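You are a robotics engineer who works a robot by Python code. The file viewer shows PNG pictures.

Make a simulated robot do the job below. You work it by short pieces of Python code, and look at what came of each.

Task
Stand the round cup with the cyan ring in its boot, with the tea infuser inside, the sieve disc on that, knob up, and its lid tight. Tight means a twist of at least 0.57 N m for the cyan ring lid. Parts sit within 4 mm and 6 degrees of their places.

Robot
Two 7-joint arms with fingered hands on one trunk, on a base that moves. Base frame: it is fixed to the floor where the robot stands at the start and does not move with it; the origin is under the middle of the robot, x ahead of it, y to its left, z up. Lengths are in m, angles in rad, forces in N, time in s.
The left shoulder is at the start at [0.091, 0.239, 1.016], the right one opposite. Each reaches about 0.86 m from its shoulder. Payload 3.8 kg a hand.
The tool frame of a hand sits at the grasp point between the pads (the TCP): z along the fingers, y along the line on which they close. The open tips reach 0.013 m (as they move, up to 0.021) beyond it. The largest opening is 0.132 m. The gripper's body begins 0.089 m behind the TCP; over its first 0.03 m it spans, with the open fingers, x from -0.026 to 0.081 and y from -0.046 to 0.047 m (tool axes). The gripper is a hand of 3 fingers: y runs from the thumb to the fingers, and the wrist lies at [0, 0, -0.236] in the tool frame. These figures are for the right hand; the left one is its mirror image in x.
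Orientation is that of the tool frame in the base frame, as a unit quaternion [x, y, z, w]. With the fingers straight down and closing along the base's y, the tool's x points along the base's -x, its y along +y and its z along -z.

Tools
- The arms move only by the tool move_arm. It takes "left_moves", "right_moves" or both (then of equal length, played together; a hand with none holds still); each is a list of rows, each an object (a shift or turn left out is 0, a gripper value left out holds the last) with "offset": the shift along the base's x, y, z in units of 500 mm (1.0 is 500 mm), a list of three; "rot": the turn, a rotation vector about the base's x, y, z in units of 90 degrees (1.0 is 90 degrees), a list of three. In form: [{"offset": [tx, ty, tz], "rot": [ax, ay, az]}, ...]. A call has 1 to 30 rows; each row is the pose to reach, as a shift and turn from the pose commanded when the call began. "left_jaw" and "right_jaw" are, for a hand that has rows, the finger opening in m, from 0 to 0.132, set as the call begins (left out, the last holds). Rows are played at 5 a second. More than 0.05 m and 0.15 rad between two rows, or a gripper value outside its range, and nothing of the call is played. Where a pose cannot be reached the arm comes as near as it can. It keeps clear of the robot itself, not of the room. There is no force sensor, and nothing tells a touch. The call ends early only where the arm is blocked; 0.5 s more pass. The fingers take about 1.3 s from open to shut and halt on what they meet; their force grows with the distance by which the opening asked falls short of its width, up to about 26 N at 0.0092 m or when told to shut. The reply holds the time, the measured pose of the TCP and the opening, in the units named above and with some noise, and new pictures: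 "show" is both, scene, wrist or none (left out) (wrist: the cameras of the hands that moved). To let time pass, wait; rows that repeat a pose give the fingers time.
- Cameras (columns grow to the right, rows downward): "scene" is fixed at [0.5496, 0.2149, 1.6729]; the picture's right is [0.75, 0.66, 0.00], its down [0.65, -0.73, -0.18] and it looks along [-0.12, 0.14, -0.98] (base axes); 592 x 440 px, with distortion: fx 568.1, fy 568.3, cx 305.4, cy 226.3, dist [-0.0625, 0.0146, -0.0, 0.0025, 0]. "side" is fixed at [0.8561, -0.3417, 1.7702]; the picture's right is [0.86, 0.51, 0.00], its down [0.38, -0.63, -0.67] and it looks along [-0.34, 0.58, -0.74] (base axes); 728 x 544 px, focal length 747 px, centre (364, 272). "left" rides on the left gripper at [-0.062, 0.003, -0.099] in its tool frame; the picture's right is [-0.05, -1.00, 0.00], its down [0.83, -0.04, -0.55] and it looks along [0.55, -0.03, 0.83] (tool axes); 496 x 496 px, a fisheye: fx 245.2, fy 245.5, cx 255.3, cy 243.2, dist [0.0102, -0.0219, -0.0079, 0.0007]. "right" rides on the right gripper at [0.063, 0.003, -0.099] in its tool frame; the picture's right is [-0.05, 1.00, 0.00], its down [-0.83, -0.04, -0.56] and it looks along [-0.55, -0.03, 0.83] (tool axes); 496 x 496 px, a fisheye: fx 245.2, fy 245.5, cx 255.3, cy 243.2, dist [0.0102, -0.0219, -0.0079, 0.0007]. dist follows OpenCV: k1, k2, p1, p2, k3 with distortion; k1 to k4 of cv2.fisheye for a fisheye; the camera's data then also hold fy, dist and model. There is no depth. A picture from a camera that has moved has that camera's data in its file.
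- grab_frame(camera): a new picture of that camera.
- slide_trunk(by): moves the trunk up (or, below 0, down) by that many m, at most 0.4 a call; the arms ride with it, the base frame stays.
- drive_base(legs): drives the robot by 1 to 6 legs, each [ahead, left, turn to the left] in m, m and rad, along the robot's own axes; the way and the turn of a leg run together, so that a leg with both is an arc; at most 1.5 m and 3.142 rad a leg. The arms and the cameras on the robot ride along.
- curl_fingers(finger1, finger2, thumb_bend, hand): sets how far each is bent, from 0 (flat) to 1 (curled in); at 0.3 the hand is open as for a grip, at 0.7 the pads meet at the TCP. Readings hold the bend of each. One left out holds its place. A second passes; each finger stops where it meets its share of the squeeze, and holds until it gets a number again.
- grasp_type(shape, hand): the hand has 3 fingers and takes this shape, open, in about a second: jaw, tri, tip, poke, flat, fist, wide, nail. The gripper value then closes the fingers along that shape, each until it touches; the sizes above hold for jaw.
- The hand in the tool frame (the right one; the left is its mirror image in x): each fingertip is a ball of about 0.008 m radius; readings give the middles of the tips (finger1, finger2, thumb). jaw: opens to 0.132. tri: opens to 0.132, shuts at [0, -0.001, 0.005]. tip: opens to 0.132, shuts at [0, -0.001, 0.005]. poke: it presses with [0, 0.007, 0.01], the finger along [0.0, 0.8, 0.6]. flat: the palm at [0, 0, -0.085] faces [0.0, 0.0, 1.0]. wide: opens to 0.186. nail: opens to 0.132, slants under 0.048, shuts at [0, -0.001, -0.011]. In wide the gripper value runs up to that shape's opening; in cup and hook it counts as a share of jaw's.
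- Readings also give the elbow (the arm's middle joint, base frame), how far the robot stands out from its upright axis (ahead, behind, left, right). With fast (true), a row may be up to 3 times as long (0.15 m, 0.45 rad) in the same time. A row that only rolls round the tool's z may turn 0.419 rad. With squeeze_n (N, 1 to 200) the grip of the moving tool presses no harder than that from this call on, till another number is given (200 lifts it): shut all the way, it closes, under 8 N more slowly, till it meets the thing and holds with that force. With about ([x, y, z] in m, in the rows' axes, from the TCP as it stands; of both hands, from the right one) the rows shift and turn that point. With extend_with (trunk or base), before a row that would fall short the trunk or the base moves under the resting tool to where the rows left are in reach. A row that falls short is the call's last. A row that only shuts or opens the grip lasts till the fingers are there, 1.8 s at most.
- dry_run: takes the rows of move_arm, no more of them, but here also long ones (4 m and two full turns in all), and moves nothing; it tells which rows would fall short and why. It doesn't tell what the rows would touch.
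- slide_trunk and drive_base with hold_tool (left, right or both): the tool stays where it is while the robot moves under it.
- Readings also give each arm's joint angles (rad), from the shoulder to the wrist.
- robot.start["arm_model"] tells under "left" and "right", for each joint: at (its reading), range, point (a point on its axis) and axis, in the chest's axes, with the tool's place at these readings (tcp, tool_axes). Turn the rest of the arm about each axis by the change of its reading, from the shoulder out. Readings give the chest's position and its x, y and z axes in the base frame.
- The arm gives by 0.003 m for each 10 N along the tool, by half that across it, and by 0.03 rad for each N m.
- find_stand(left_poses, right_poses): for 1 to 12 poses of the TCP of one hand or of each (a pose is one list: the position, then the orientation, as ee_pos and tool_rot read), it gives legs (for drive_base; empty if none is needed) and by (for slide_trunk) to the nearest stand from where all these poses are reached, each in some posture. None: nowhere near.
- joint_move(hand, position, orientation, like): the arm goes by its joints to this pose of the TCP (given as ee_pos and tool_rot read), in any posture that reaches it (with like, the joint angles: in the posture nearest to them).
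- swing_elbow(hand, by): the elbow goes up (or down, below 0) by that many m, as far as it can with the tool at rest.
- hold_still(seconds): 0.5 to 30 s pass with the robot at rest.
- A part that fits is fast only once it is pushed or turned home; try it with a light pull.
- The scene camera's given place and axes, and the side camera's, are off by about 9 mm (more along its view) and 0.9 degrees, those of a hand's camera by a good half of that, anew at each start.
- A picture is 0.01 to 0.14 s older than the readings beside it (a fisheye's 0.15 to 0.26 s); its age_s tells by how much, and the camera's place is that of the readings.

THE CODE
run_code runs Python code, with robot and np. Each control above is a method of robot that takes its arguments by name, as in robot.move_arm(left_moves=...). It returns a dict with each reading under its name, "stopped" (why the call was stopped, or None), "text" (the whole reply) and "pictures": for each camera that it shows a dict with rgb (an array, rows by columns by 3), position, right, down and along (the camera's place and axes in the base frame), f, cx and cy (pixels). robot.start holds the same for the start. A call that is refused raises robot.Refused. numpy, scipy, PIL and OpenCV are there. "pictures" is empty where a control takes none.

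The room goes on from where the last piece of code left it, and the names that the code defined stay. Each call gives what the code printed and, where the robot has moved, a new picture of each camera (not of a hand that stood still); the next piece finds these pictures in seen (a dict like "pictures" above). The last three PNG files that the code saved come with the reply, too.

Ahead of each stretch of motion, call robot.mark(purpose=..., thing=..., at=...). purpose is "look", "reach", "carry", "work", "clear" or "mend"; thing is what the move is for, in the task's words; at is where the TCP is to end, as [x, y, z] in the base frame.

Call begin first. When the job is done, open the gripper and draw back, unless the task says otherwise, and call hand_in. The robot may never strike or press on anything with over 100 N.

Request:
begin()

```text
The code runs in /workdir/runs/start0.
t: 0.0
left_ee_pos: [0.352, 0.4273, 1.0058]
left_tool_rot: [0.0, 1.0, 0.0, 0.0]
left_finger_gap: 0.1321
left_shape: jaw
left_bend: [0.3, 0.3, 0.3]
left_fingertips: [[-0.0117, 0.0734, 0.0052], [0.0122, 0.0741, 0.0054], [-0.0002, -0.0755, 0.0044]]
left_joint angles: [1.19, 2.409, -0.48, 1.965, -0.838, 1.569, -1.297]
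left_elbow: [0.0569, 0.4852, 1.2238]
right_ee_pos: [0.3711, 0.0301, 1.0051]
right_tool_rot: [0.001, 1.0, 0.0, 0.001]
right_finger_gap: 0.132
right_shape: jaw
right_bend: [0.3, 0.3, 0.3]
right_fingertips: [[0.0121, 0.074, 0.005], [-0.0113, 0.0736, 0.0045], [0.0, -0.0747, 0.0039]]
right_joint angles: [2.286, 0.606, -0.894, 1.801, 1.918, -1.963, 0.251]
right_elbow: [0.4112, -0.2383, 1.1172]
trunk travel left (down, up): [-0.325, 0.157]
robot x, y, heading: [-0.0004, 0.003, 0.005]
stands out: [0.477, 0.283, 0.561, 0.311]
chest position: [0.0504, -0.0004, 1.0251]
chest axes: [[0.8578, 0.0, -0.514], [0.0, 1.0, 0.0], [0.514, 0.0, 0.8578]]
at 0 s; pictures: scene, right, left, side
```

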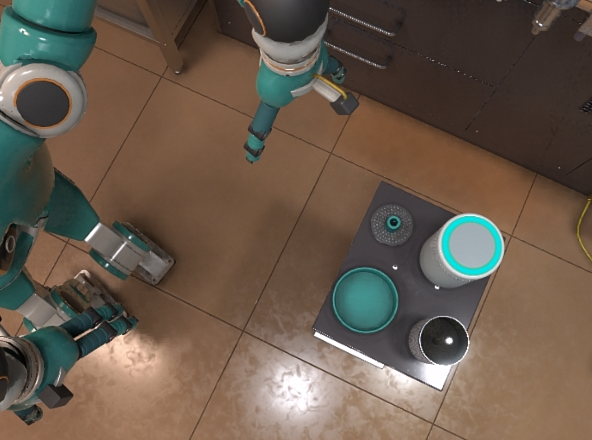

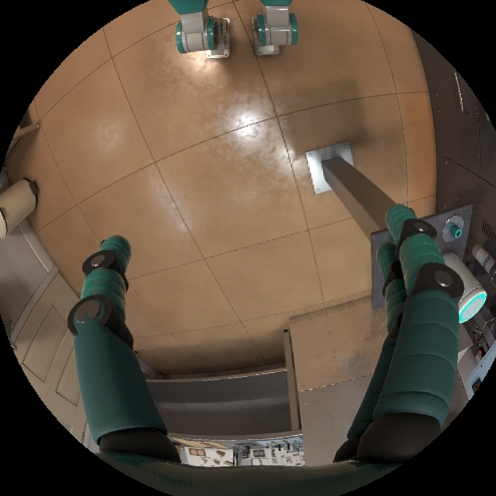

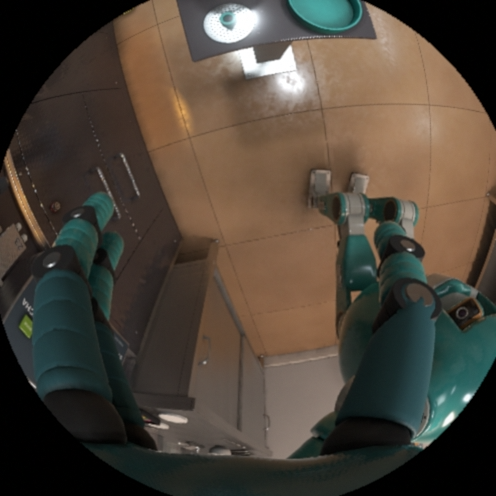

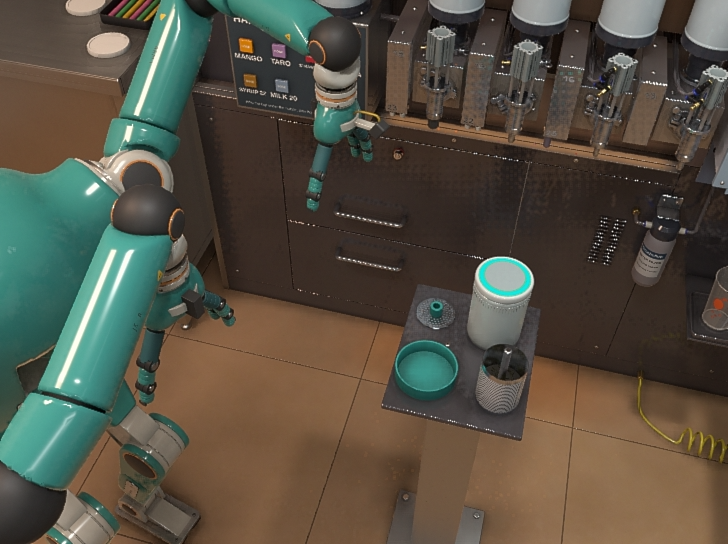

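```python
from PIL import Image
import cv2, json
S=robot.start
print(S.keys())
for k,p in S['pictures'].items():
    print(k,{a:b for a,b in p.items() if a!='rgb'})
print(json.dumps(S['arm_model'],default=str))
def crop(p,box,sc,name):
    im=Image.fromarray(p['rgb']).crop(box)
    im=im.resize((im.width*sc,im.height*sc),Image.LANCZOS); im.save(name)
crop(S['pictures']['scene'],(300,170,520,400),5,'a.png')
crop(S['pictures']['side'],(370,240,560,450),5,'b.png')
```

```text
dict_keys(['stopped', 'text', 't', 'left_ee_pos', 'left_tool_rot', 'left_finger_gap', 'left_shape', 'left_bend', 'left_fingertips', 'left_joint angles', 'left_elbow', 'right_ee_pos', 'right_tool_rot', 'right_finger_gap', 'right_shape', 'right_bend', 'right_fingertips', 'right_joint angles', 'right_elbow', 'trunk travel left (down, up)', 'robot x, y, heading', 'stands out', 'chest position', 'chest axes', 'pictures', 'arm_model'])
scene {'position': array([0.5496, 0.2149, 1.6729]), 'right': array([0.7471, 0.6647, 0.    ]), 'down': array([ 0.6534, -0.7345, -0.183 ]), 'along': array([-0.1217,  0.1367, -0.9831]), 'f': 568.1, 'cx': 305.4, 'cy': 226.3, 'fy': 568.3, 'dist': array([-0.0625,  0.0146, -0.    ,  0.0025,  0.    ]), 'model': 'radial', 'age_s': 0.041}
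right {'position': array([0.308 , 0.0342, 1.1047]), 'right': array([5.410e-02, 9.985e-01, 2.000e-04]), 'down': array([ 0.8305, -0.045 ,  0.5552]), 'along': array([ 0.5543, -0.0299, -0.8318]), 'f': 245.2, 'cx': 255.3, 'cy': 243.2, 'fy': 245.5, 'dist': array([ 0.0102, -0.0219, -0.0079,  0.0007]), 'model': 'fisheye', 'age_s': 0.229}
left {'position': array([0.4153, 0.4297, 1.1058]), 'right': array([ 5.270e-02, -9.986e-01, -3.000e-04]), 'down': array([-0.8303, -0.0439,  0.5555]), 'along': array([-0.5548, -0.0291, -0.8315]), 'f': 245.2, 'cx': 255.3, 'cy': 243.2, 'fy': 245.5, 'dist': array([ 0.0102, -0.0219, -0.0079,  0.0007]), 'model': 'fisheye', 'age_s': 0.207}
side {'position': array([ 0.8561, -0.3417,  1.7702]), 'right': array([0.8597, 0.5108, 0.    ]), 'down': array([ 0.377 , -0.6345, -0.6747]), 'along': array([-0.3447,  0.58  , -0.7381]), 'f': 747.3, 'cx': 364.0, 'cy': 272.0, 'age_s': 0.026}
{"left": {"at": [1.18962, 2.40925, -0.47927, 1.96559, -0.83758, 1.56835, -1.29713], "range": [[-1.15192, 2.96706], [-0.40143, 2.56563], [-2.56563, 2.56563], [0.03491, 2.51327], [-2.86234, 2.86234], [-2.00713, 2.00713], [-3.00197, 3.00197]], "point": [[0.02, 0.1739, 0.0], [0.0389, 0.2391, 0.0122], [-0.0071, 0.313, 0.0544], [-0.0939, 0.4861, 0.174], [-0.0202, 0.4816, 0.241], [0.1472, 0.427, 0.3408], [0.1755, 0.427, 0.2937]], "axis": [[0.0, -0.9553, -0.2955], [0.372, -0.2743, 0.8868], [0.476, -0.7638, -0.436], [0.5356, 0.6449, -0.5452], [-0.827, 0.2698, -0.4933], [0.2314, 0.9629, 0.1387], [-0.5144, 0.0001, 0.8575]], "slides": [false, false, false, false, false, false, false], "tcp": [0.2687, 0.427, 0.1382], "tool_axes": [[-0.8575, -0.0004, -0.5144], [-0.0003, 1.0, -0.0003], [0.5144, -0.0001, -0.8575]]}, "right": {"at": [2.28656, 0.60528, -0.89378, 1.80153, 1.91881, -1.96402, 0.25045], "range":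 [[-1.15192, 2.96706], [-0.40143, 2.56563], [-2.56563, 2.56563], [0.03491, 2.51327], [-2.86234, 2.86234], [-2.00713, 2.00713], [-3.00197, 3.00197]], "point": [[0.02, -0.1739, 0.0], [0.0354, -0.2329, 0.0323], [0.105, -0.2428, 0.0987], [0.2605, -0.2394, 0.2649], [0.2422, -0.151, 0.3074], [0.1628, 0.0301, 0.3502], [0.191, 0.0301, 0.303]], "axis": [[0.0, -0.9553, 0.2955], [0.6562, -0.223, -0.7209], [0.7197, -0.1021, 0.6867], [-0.6536, -0.4335, 0.6205], [-0.3927, 0.895, 0.2116], [0.8311, 0.2469, 0.4983], [0.5142, 0.0004, -0.8577]], "slides": [false, false, false, false, false, false, false], "tcp": [0.2843, 0.0302, 0.1475], "tool_axes": [[-0.8577, 0.001, -0.5142], [0.0007, 1.0, 0.0008], [0.5142, 0.0004, -0.8577]]}}
at 0 s; pictures: a.png, b.png
```

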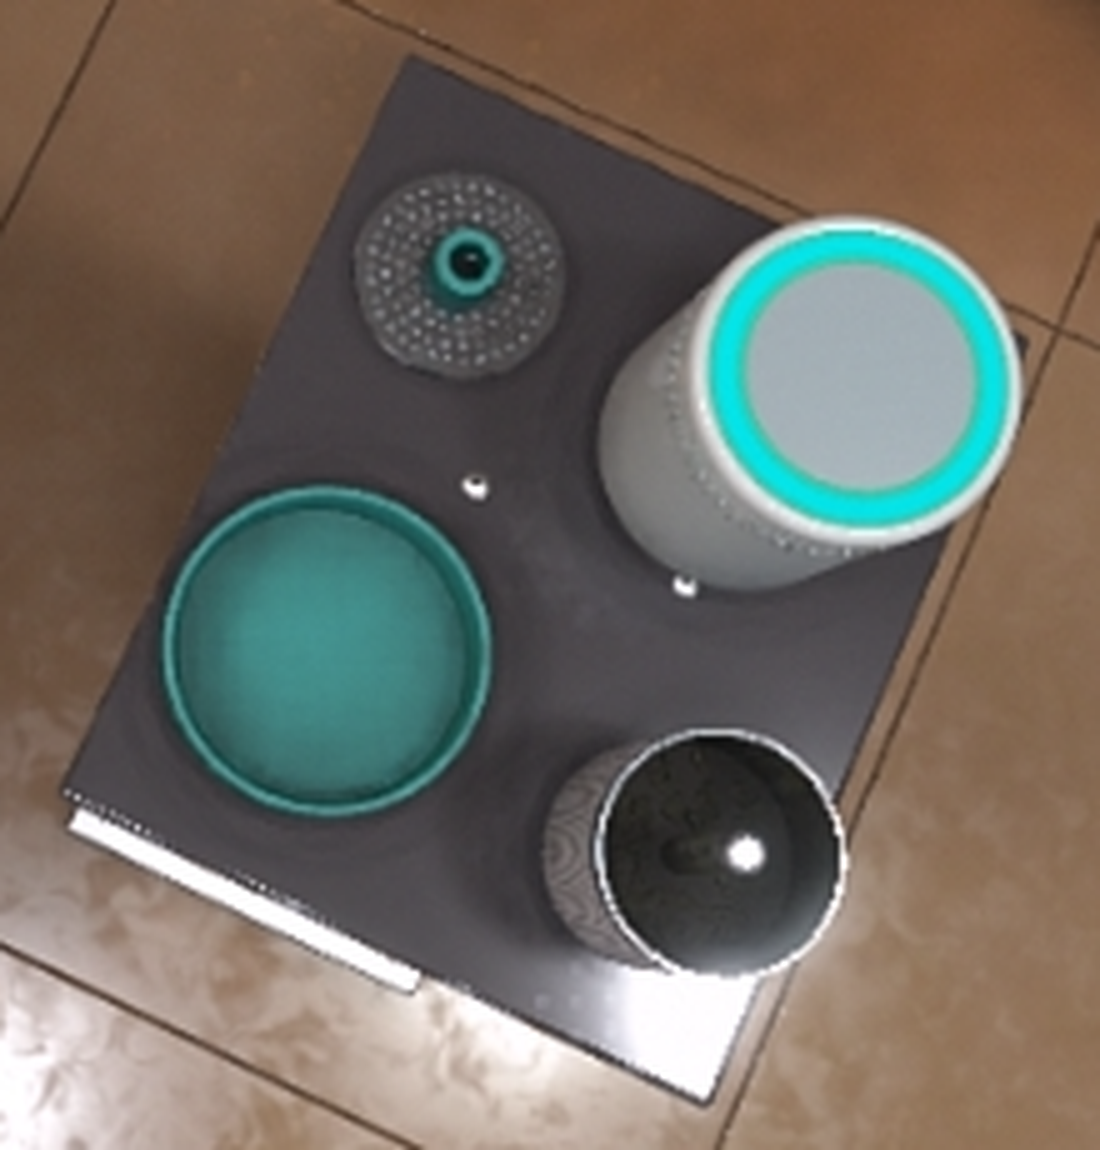

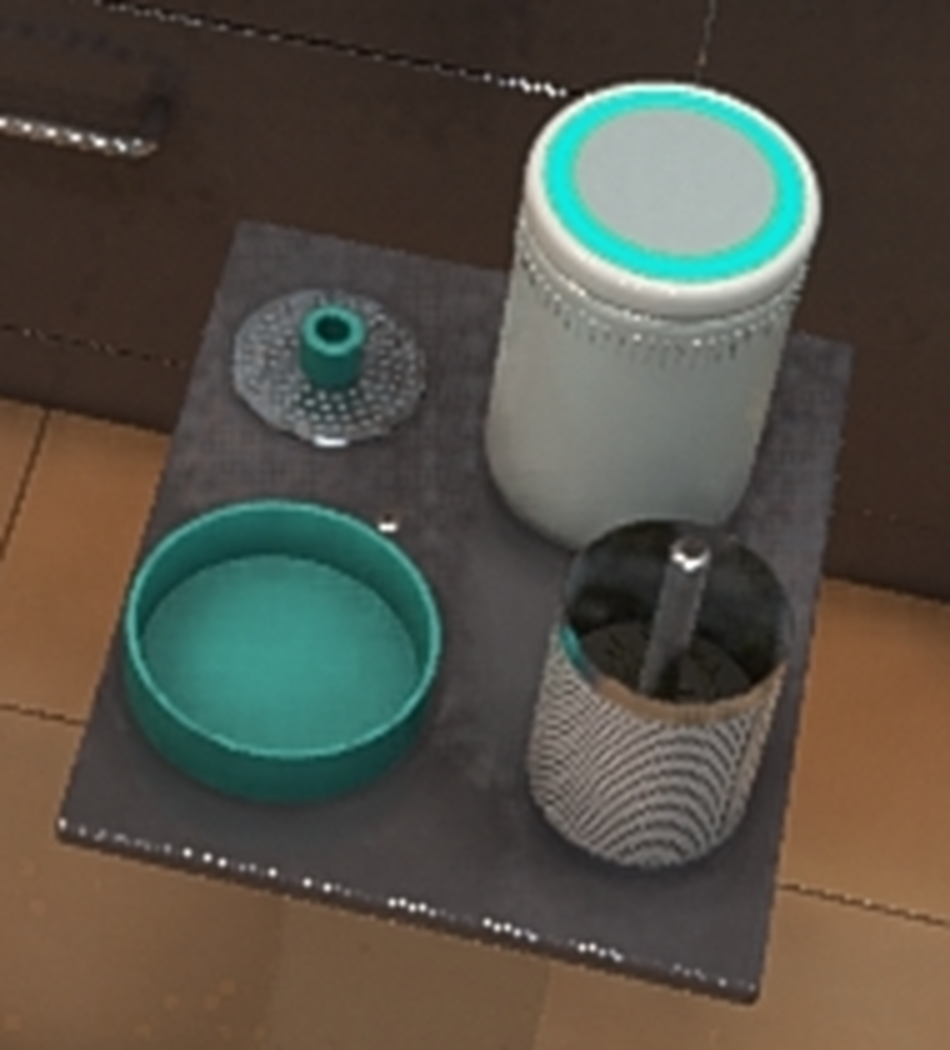

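```python
from scipy.spatial.transform import Rotation as R
from scipy.optimize import least_squares
def grab(cam,n=1):
    ps=[robot.grab_frame(camera=cam)['pictures'][cam] for i in range(n)]
    p=dict(ps[-1]); p['rgb']=np.mean([q['rgb'].astype(float) for q in ps],0).round().astype(np.uint8)
    return p
def camR(p):
    M=np.array([p['right'],p['down'],p['along']],float)
    U,_,Vt=np.linalg.svd(M); return U@Vt
def proj(p,X):
    X=np.atleast_2d(np.array(X,float)); c=(X-p['position'])@camR(p).T
    fx=p['f'];fy=p.get('fy',fx)
    m=p.get('model')
    if m=='fisheye':
        r=np.hypot(c[:,0],c[:,1]); th=np.arctan2(r,c[:,2]); k=p['dist']
        td=th*(1+k[0]*th**2+k[1]*th**4+k[2]*th**6+k[3]*th**8)
        x=c[:,0]/np.maximum(r,1e-12)*td;y=c[:,1]/np.maximum(r,1e-12)*td
    else:
        x=c[:,0]/c[:,2];y=c[:,1]/c[:,2]
        if m=='radial':
            k1,k2,p1,p2,k3=p['dist']; r2=x*x+y*y; s=1+k1*r2+k2*r2**2+k3*r2**3
            x,y=x*s+2*p1*x*y+p2*(r2+2*x*x), y*s+p1*(r2+2*y*y)+2*p2*x*y
    return np.c_[fx*x+p['cx'],fy*y+p['cy']]
def ray(p,uv):
    uv=np.atleast_2d(np.array(uv,float)); fx=p['f'];fy=p.get('fy',fx)
    K=np.array([[fx,0,p['cx']],[0,fy,p['cy']],[0,0,1]]);m=p.get('model')
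    if m=='fisheye':
        x=(uv[:,0]-p['cx'])/fx;y=(uv[:,1]-p['cy'])/fy; td=np.hypot(x,y); th=td.copy();k=p['dist']
        for i in range(20):
            th=td/(1+k[0]*th**2+k[1]*th**4+k[2]*th**6+k[3]*th**8)
        d=np.c_[x/td*np.sin(th),y/td*np.sin(th),np.cos(th)]
    else:
        n=cv2.undistortPoints(uv.reshape(-1,1,2),K,np.array(p['dist']) if m=='radial' else None).reshape(-1,2)
        d=np.c_[n,np.ones(len(n))]
    d=d@camR(p); return d/np.linalg.norm(d,axis=1)[:,None]
def tri(obs):
    A=np.zeros((3,3));b=np.zeros(3)
    for p,uv in obs:
        d=ray(p,uv)[0];M=np.eye(3)-np.outer(d,d);A+=M;b+=M@p['position']
    X=np.linalg.solve(A,b)
    return X,[ (proj(p,X)[0]-uv).round(1) for p,uv in obs]
def onz(p,uv,z):
    d=ray(p,uv);t=(z-p['position'][2])/d[:,2]; return p['position']+d*t[:,None]
SC=grab('scene',6);SD=grab('side',6);L0=grab('left',4);R0=grab('right',4)
a=lambda x,y:(300+x/5-.5,170+y/5-.5); b=lambda x,y:(370+x/5-.5,240+y/5-.5)
pts={'c1':(a(410,55),b(243,221)),'c2':(a(1028,340),b(853,345)),'c3':(a(710,1103),b(757,990)),'c4':(a(63,793),b(58,823)),
'lid':(a(860,376),b(674,183)),'knob':(a(468,262),b(333,326)),'boot':(a(327,650),b(283,628)),'rod':(a(745,853),b(690,553)),'inf':(a(721,853),b(680,612)),'s1':(a(475,487),b(387,524)),'disc':(a(460,275),b(329,366))}
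for k,(u,v) in pts.items():
    X,e=tri([(SC,u),(SD,v)]);print(k,X.round(4),e)
crop(SC,(300,170,520,400),5,'a.png')
crop(SD,(440,245,550,425),7,'b.png')
crop(R0,(350,170,496,340),6,'c.png')
```

```text
c1 [0.4786 0.4871 0.7482] [array([-0., -0.]), array([ 0., -0.])]
c2 [0.6935 0.5487 0.7465] [array([-1.3, -0.1]), array([ 1.2, -0.3])]
c3 [0.7666 0.2872 0.7533] [array([-2.3, -0.4]), array([ 2.4, -0.3])]
c4 [0.5522 0.2256 0.7573] [array([-0.9, -0.2]), array([1., 0.])]
lid [0.6422 0.4577 0.8897] [array([-1.2, -0.1]), array([ 1. , -0.2])]
knob [0.5386 0.4387 0.7748] [array([-0.4, -0.1]), array([ 0.4, -0. ])]
boot [0.5848 0.3132 0.7804] [array([-0.8, -0.2]), array([ 0.8, -0. ])]
rod [0.7029 0.3363 0.8762] [array([-1.7, -0.3]), array([ 1.5, -0.2])]
inf [0.7037 0.3364 0.8467] [array([-1.4, -0.2]), array([ 1.3, -0.2])]
s1 [0.5875 0.3884 0.7518] [array([-0.9, -0.2]), array([ 0.8, -0.1])]
disc [0.539  0.439  0.7529] [array([-0.6, -0.1]), array([ 0.5, -0. ])]
at 0 s; pictures: a.png, b.png, c.png
```

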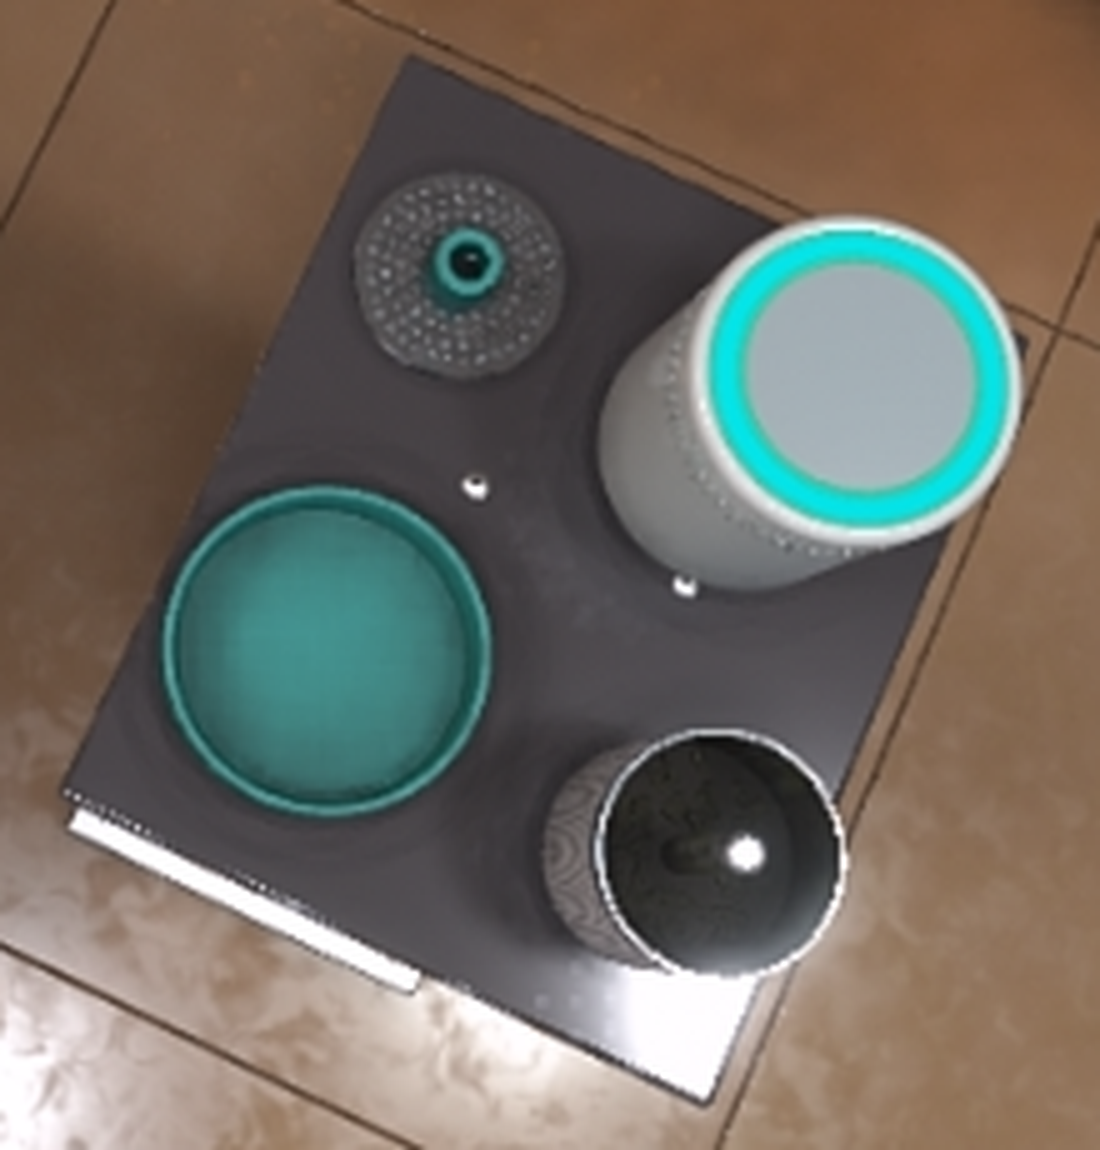

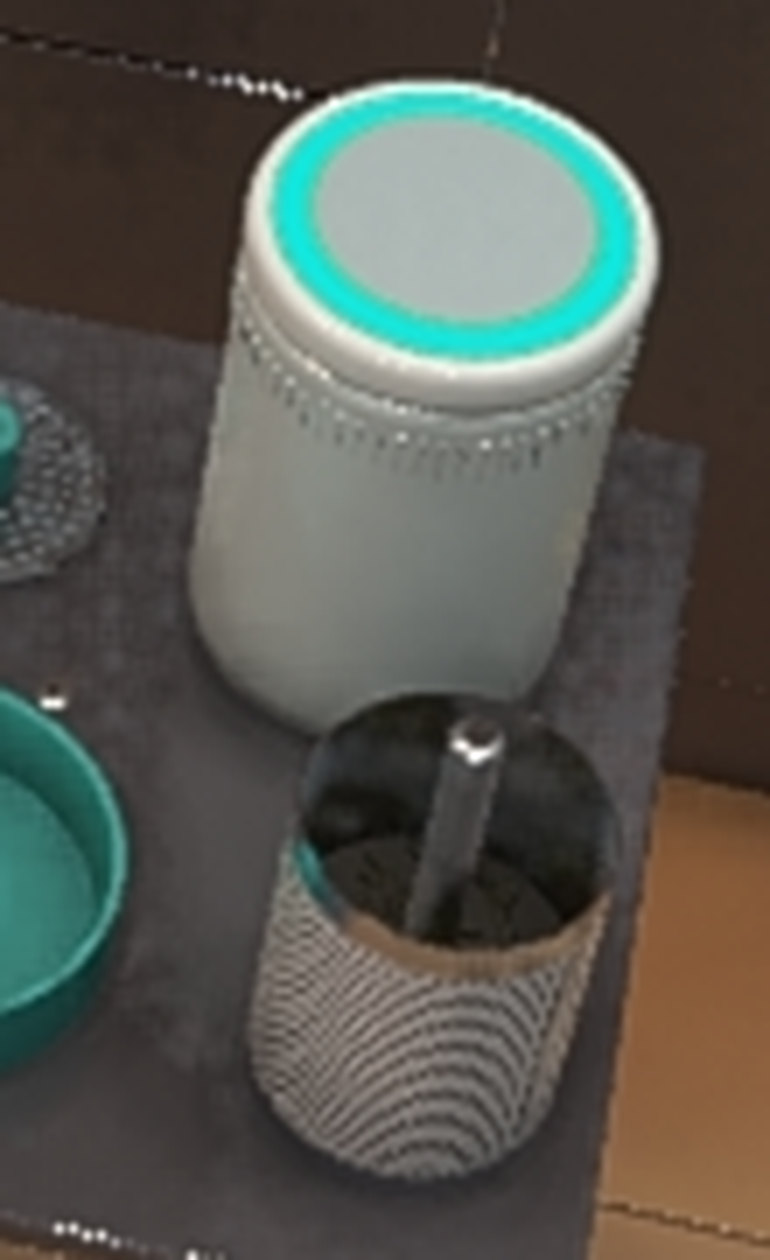

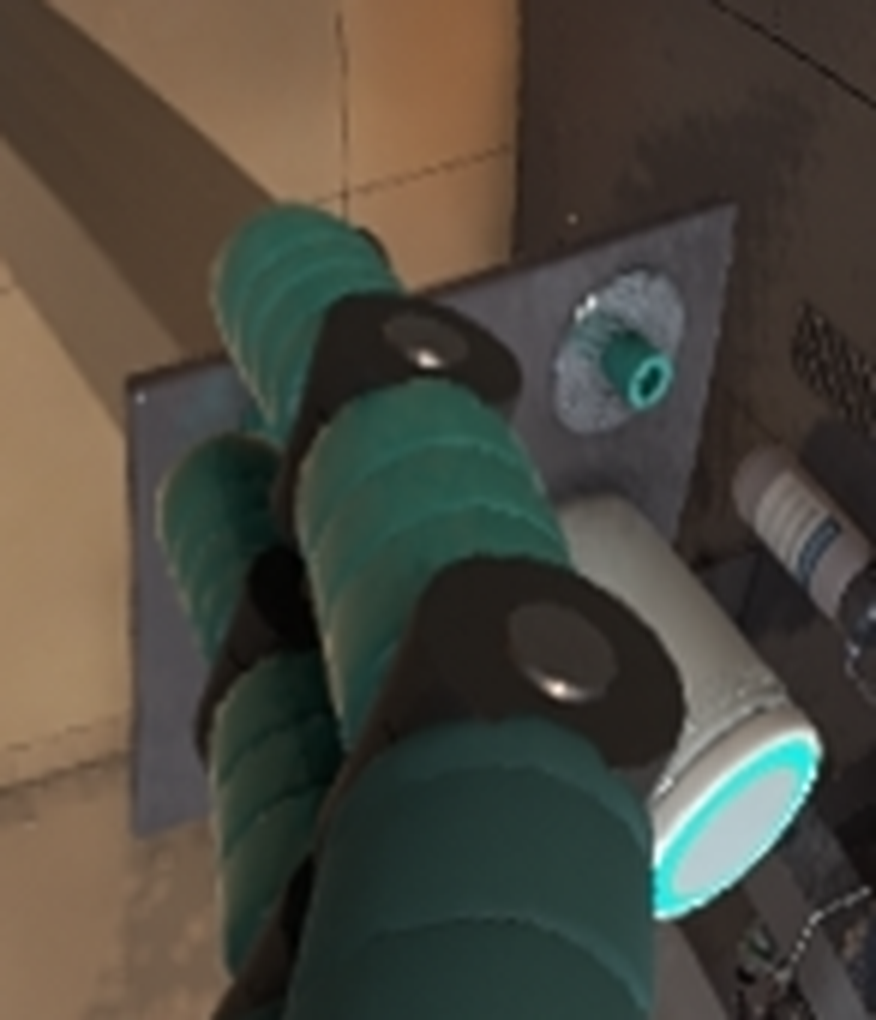

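```python
crop(SC,(0,0,592,440),2,'a.png')
crop(SD,(0,0,728,544),2,'b.png')
crop(L0,(0,0,496,496),3,'c.png')
```

```text
at 0 s; pictures: a.png, b.png, c.png
```

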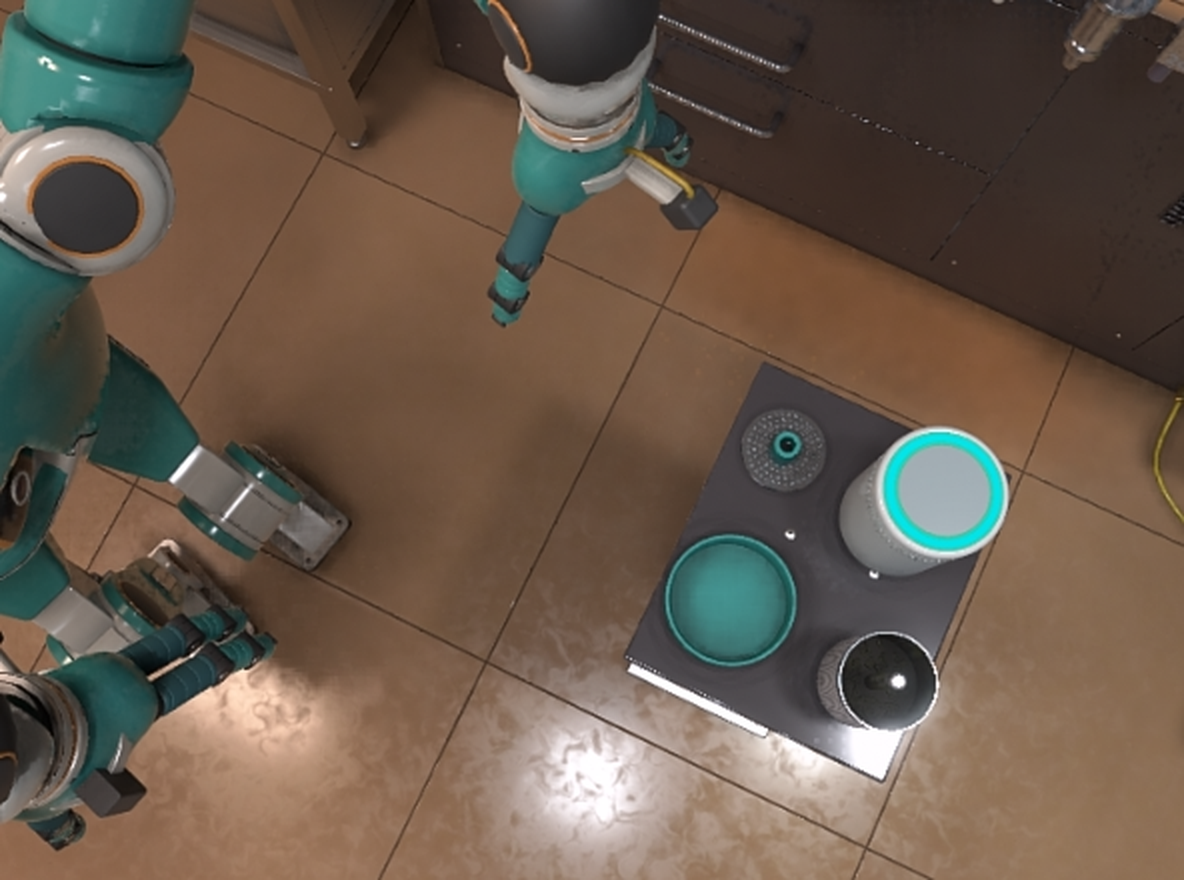

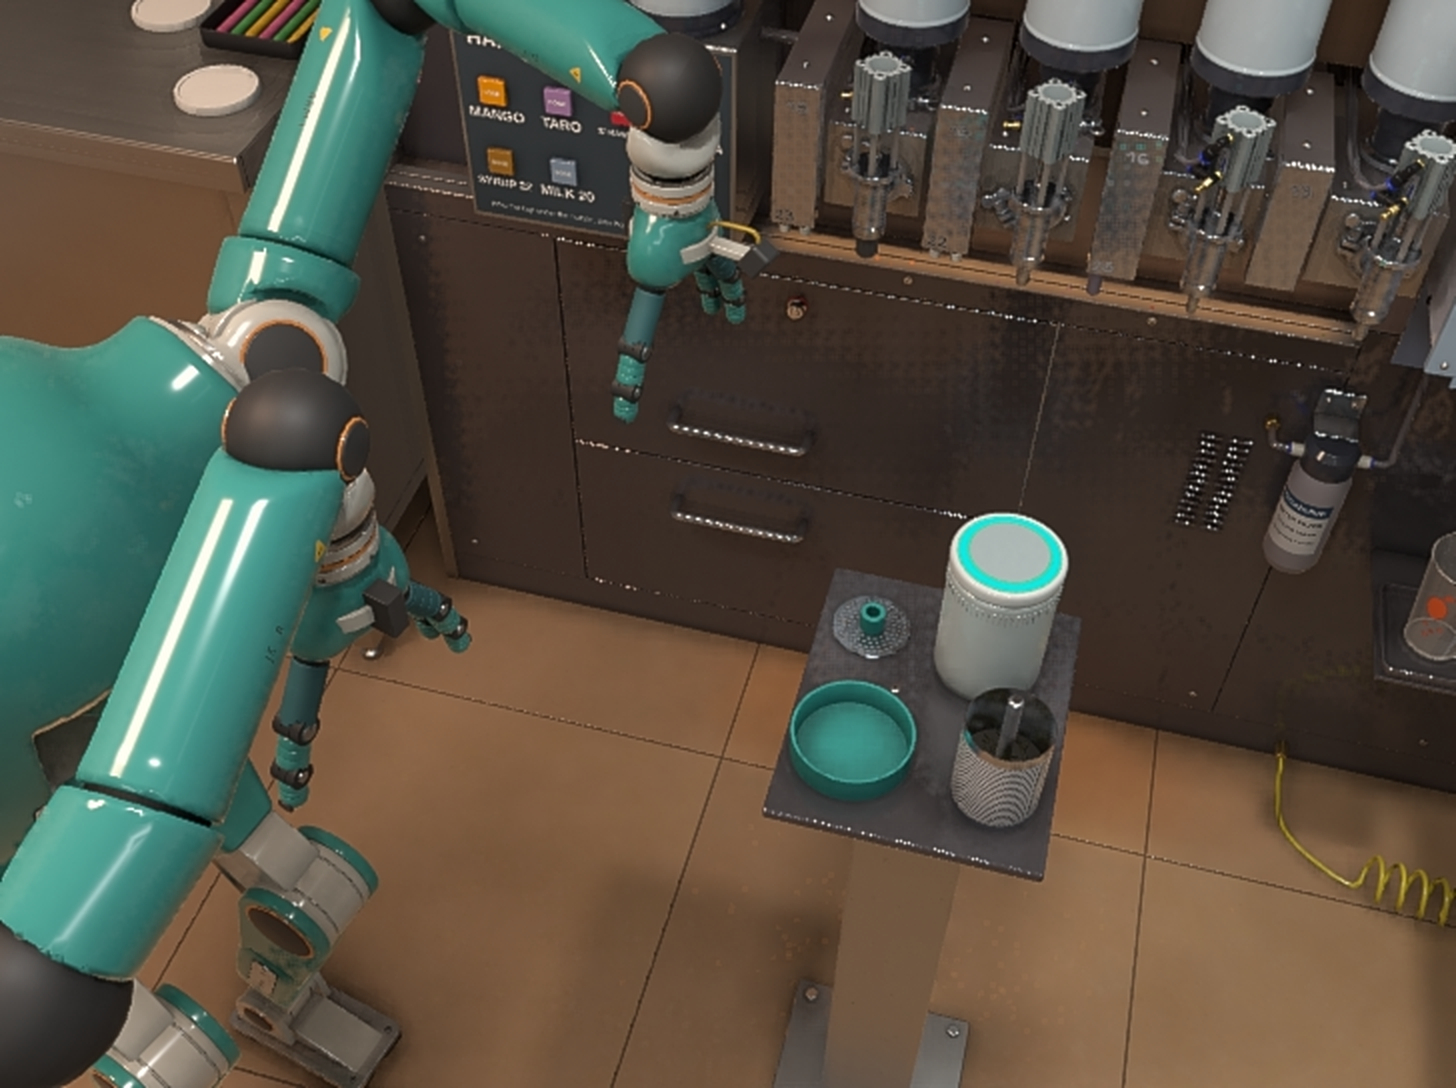

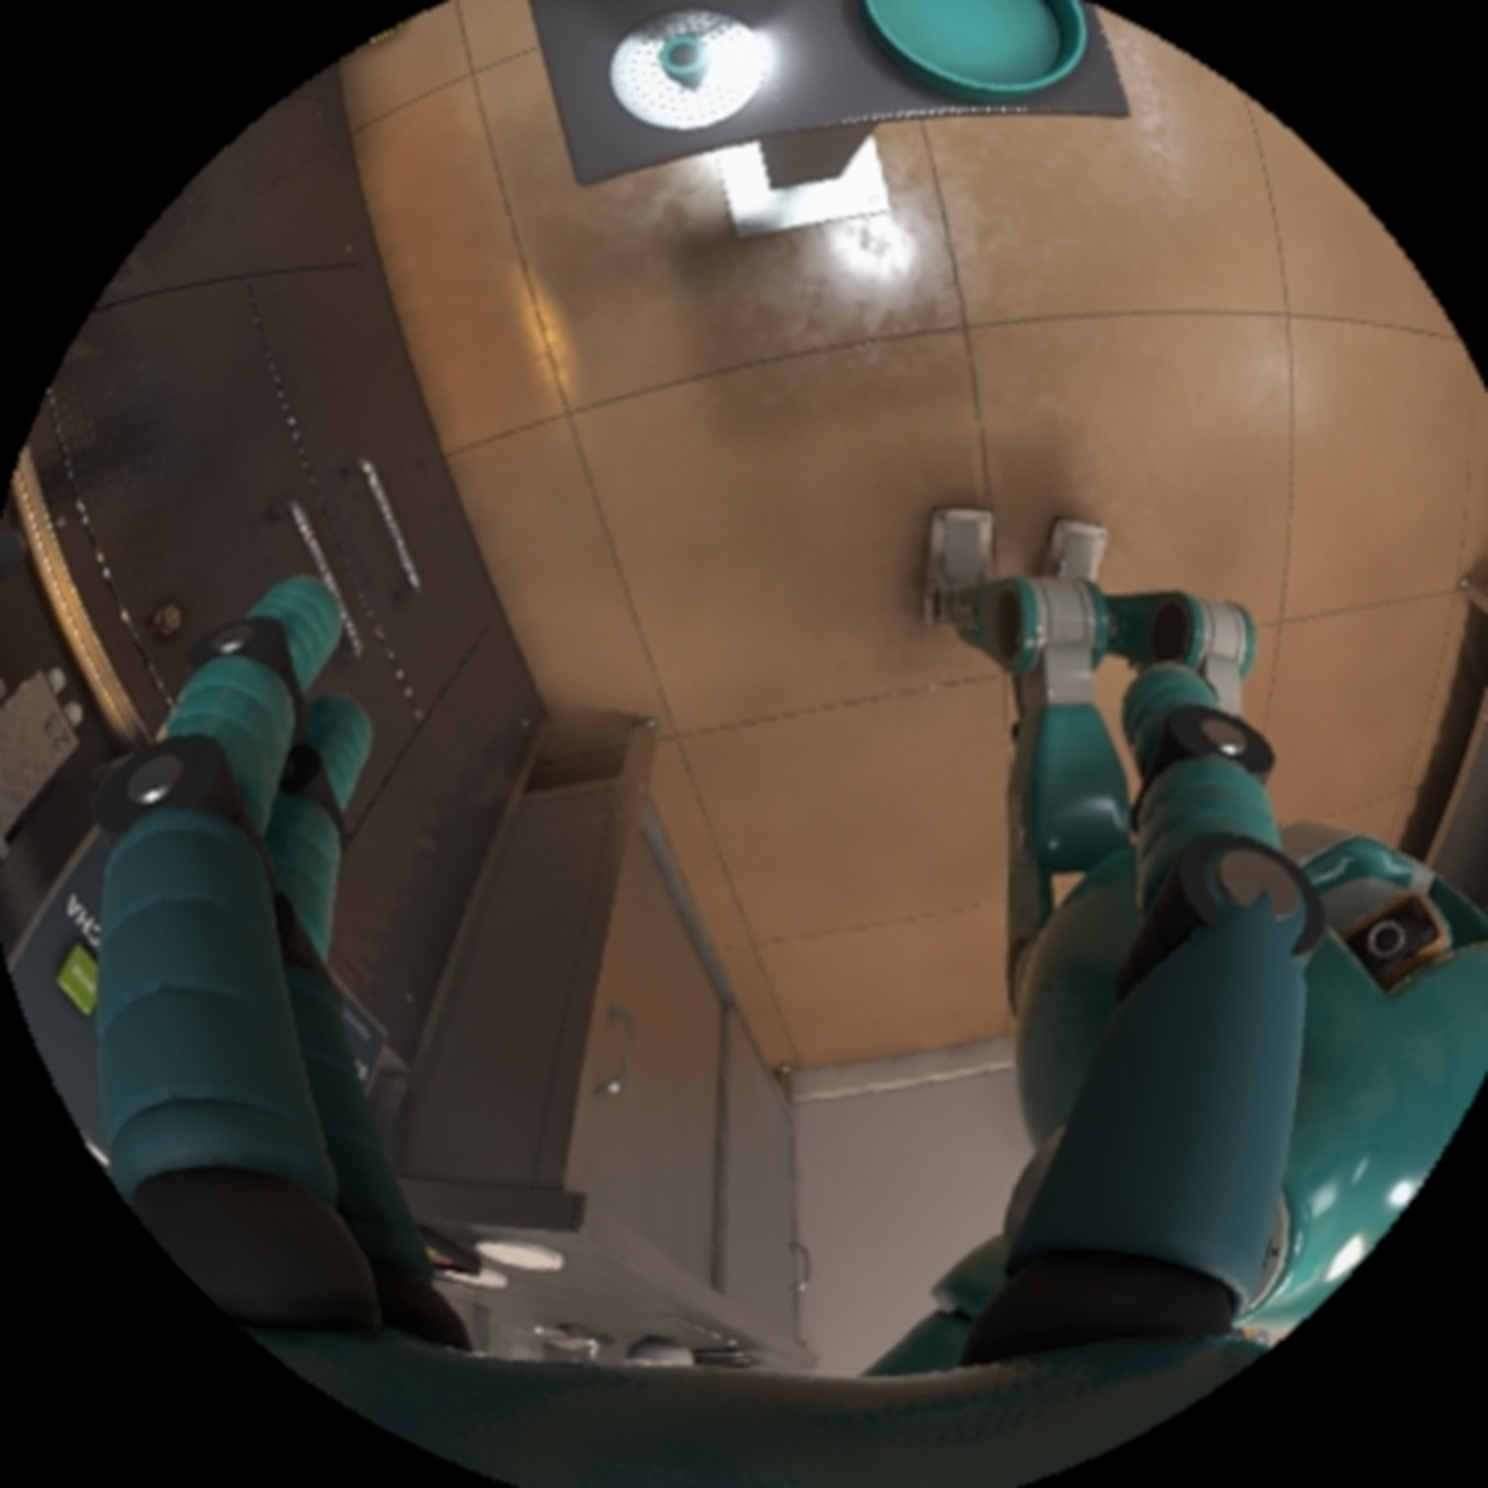

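```python
def pose(r,h): return np.array(r[h+'_ee_pos']),R.from_quat(r[h+'_tool_rot'])
def overlay(p,box,sc,name,pts=[],curves=[],gamma=1.0):
    rgb=p['rgb']
    if gamma!=1: rgb=(255*(rgb/255.)**gamma).astype(np.uint8)
    im=Image.fromarray(rgb).crop(box); im=np.array(im.resize((im.width*sc,im.height*sc),Image.BICUBIC))
    T=lambda uv:((uv+.5-np.array(box[:2]))*sc-.5)
    for X in pts:
        u=T(proj(p,X)[0]); cv2.drawMarker(im,(int(round(u[0])),int(round(u[1]))),(255,0,0),cv2.MARKER_CROSS,10,1)
    for C in curves:
        u=T(proj(p,C))
        for q in u: cv2.circle(im,(int(round(q[0])),int(round(q[1]))),1,(255,0,0),-1)
    Image.fromarray(im).save(name)
P=[]
for h,sx in(('left',-1),('right',1)):
    t,r=pose(S,h)
    for f in S[h+'_fingertips']: P.append(t+r.apply(f))
    P+= [t+r.apply([0.063*sx,0,-0.099]),t+r.apply([0,0,-0.236]),t+r.apply([0,0,-0.085])]
overlay(SC,(0,0,380,440),3,'a.png',P)
overlay(SD,(80,0,420,430),3,'b.png',P)
overlay(R0,(0,0,496,496),3,'c.png',P[6:9]+[tri([(SC,u),(SD,v)])[0] for u,v in pts.values()])
for uv in [(220,32),(360,95),(590,195),(178,72)]: print(onz(SC,uv,0))
print(tri([(SC,(536,33)),(SD,(512,138))]))
```

```text
[[-0.28842781  0.74064359  0.        ]]
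[[0.19173614 0.87466162 0.        ]]
[[0.92872596 1.09961701 0.        ]]
[[-0.29304712  0.55077659  0.        ]]
(array([0.51733298, 0.76721357, 0.90852539]), [array([ 0.9, -0. ]), array([-0.7,  0.2])])
at 0 s; pictures: a.png, b.png, c.png
```

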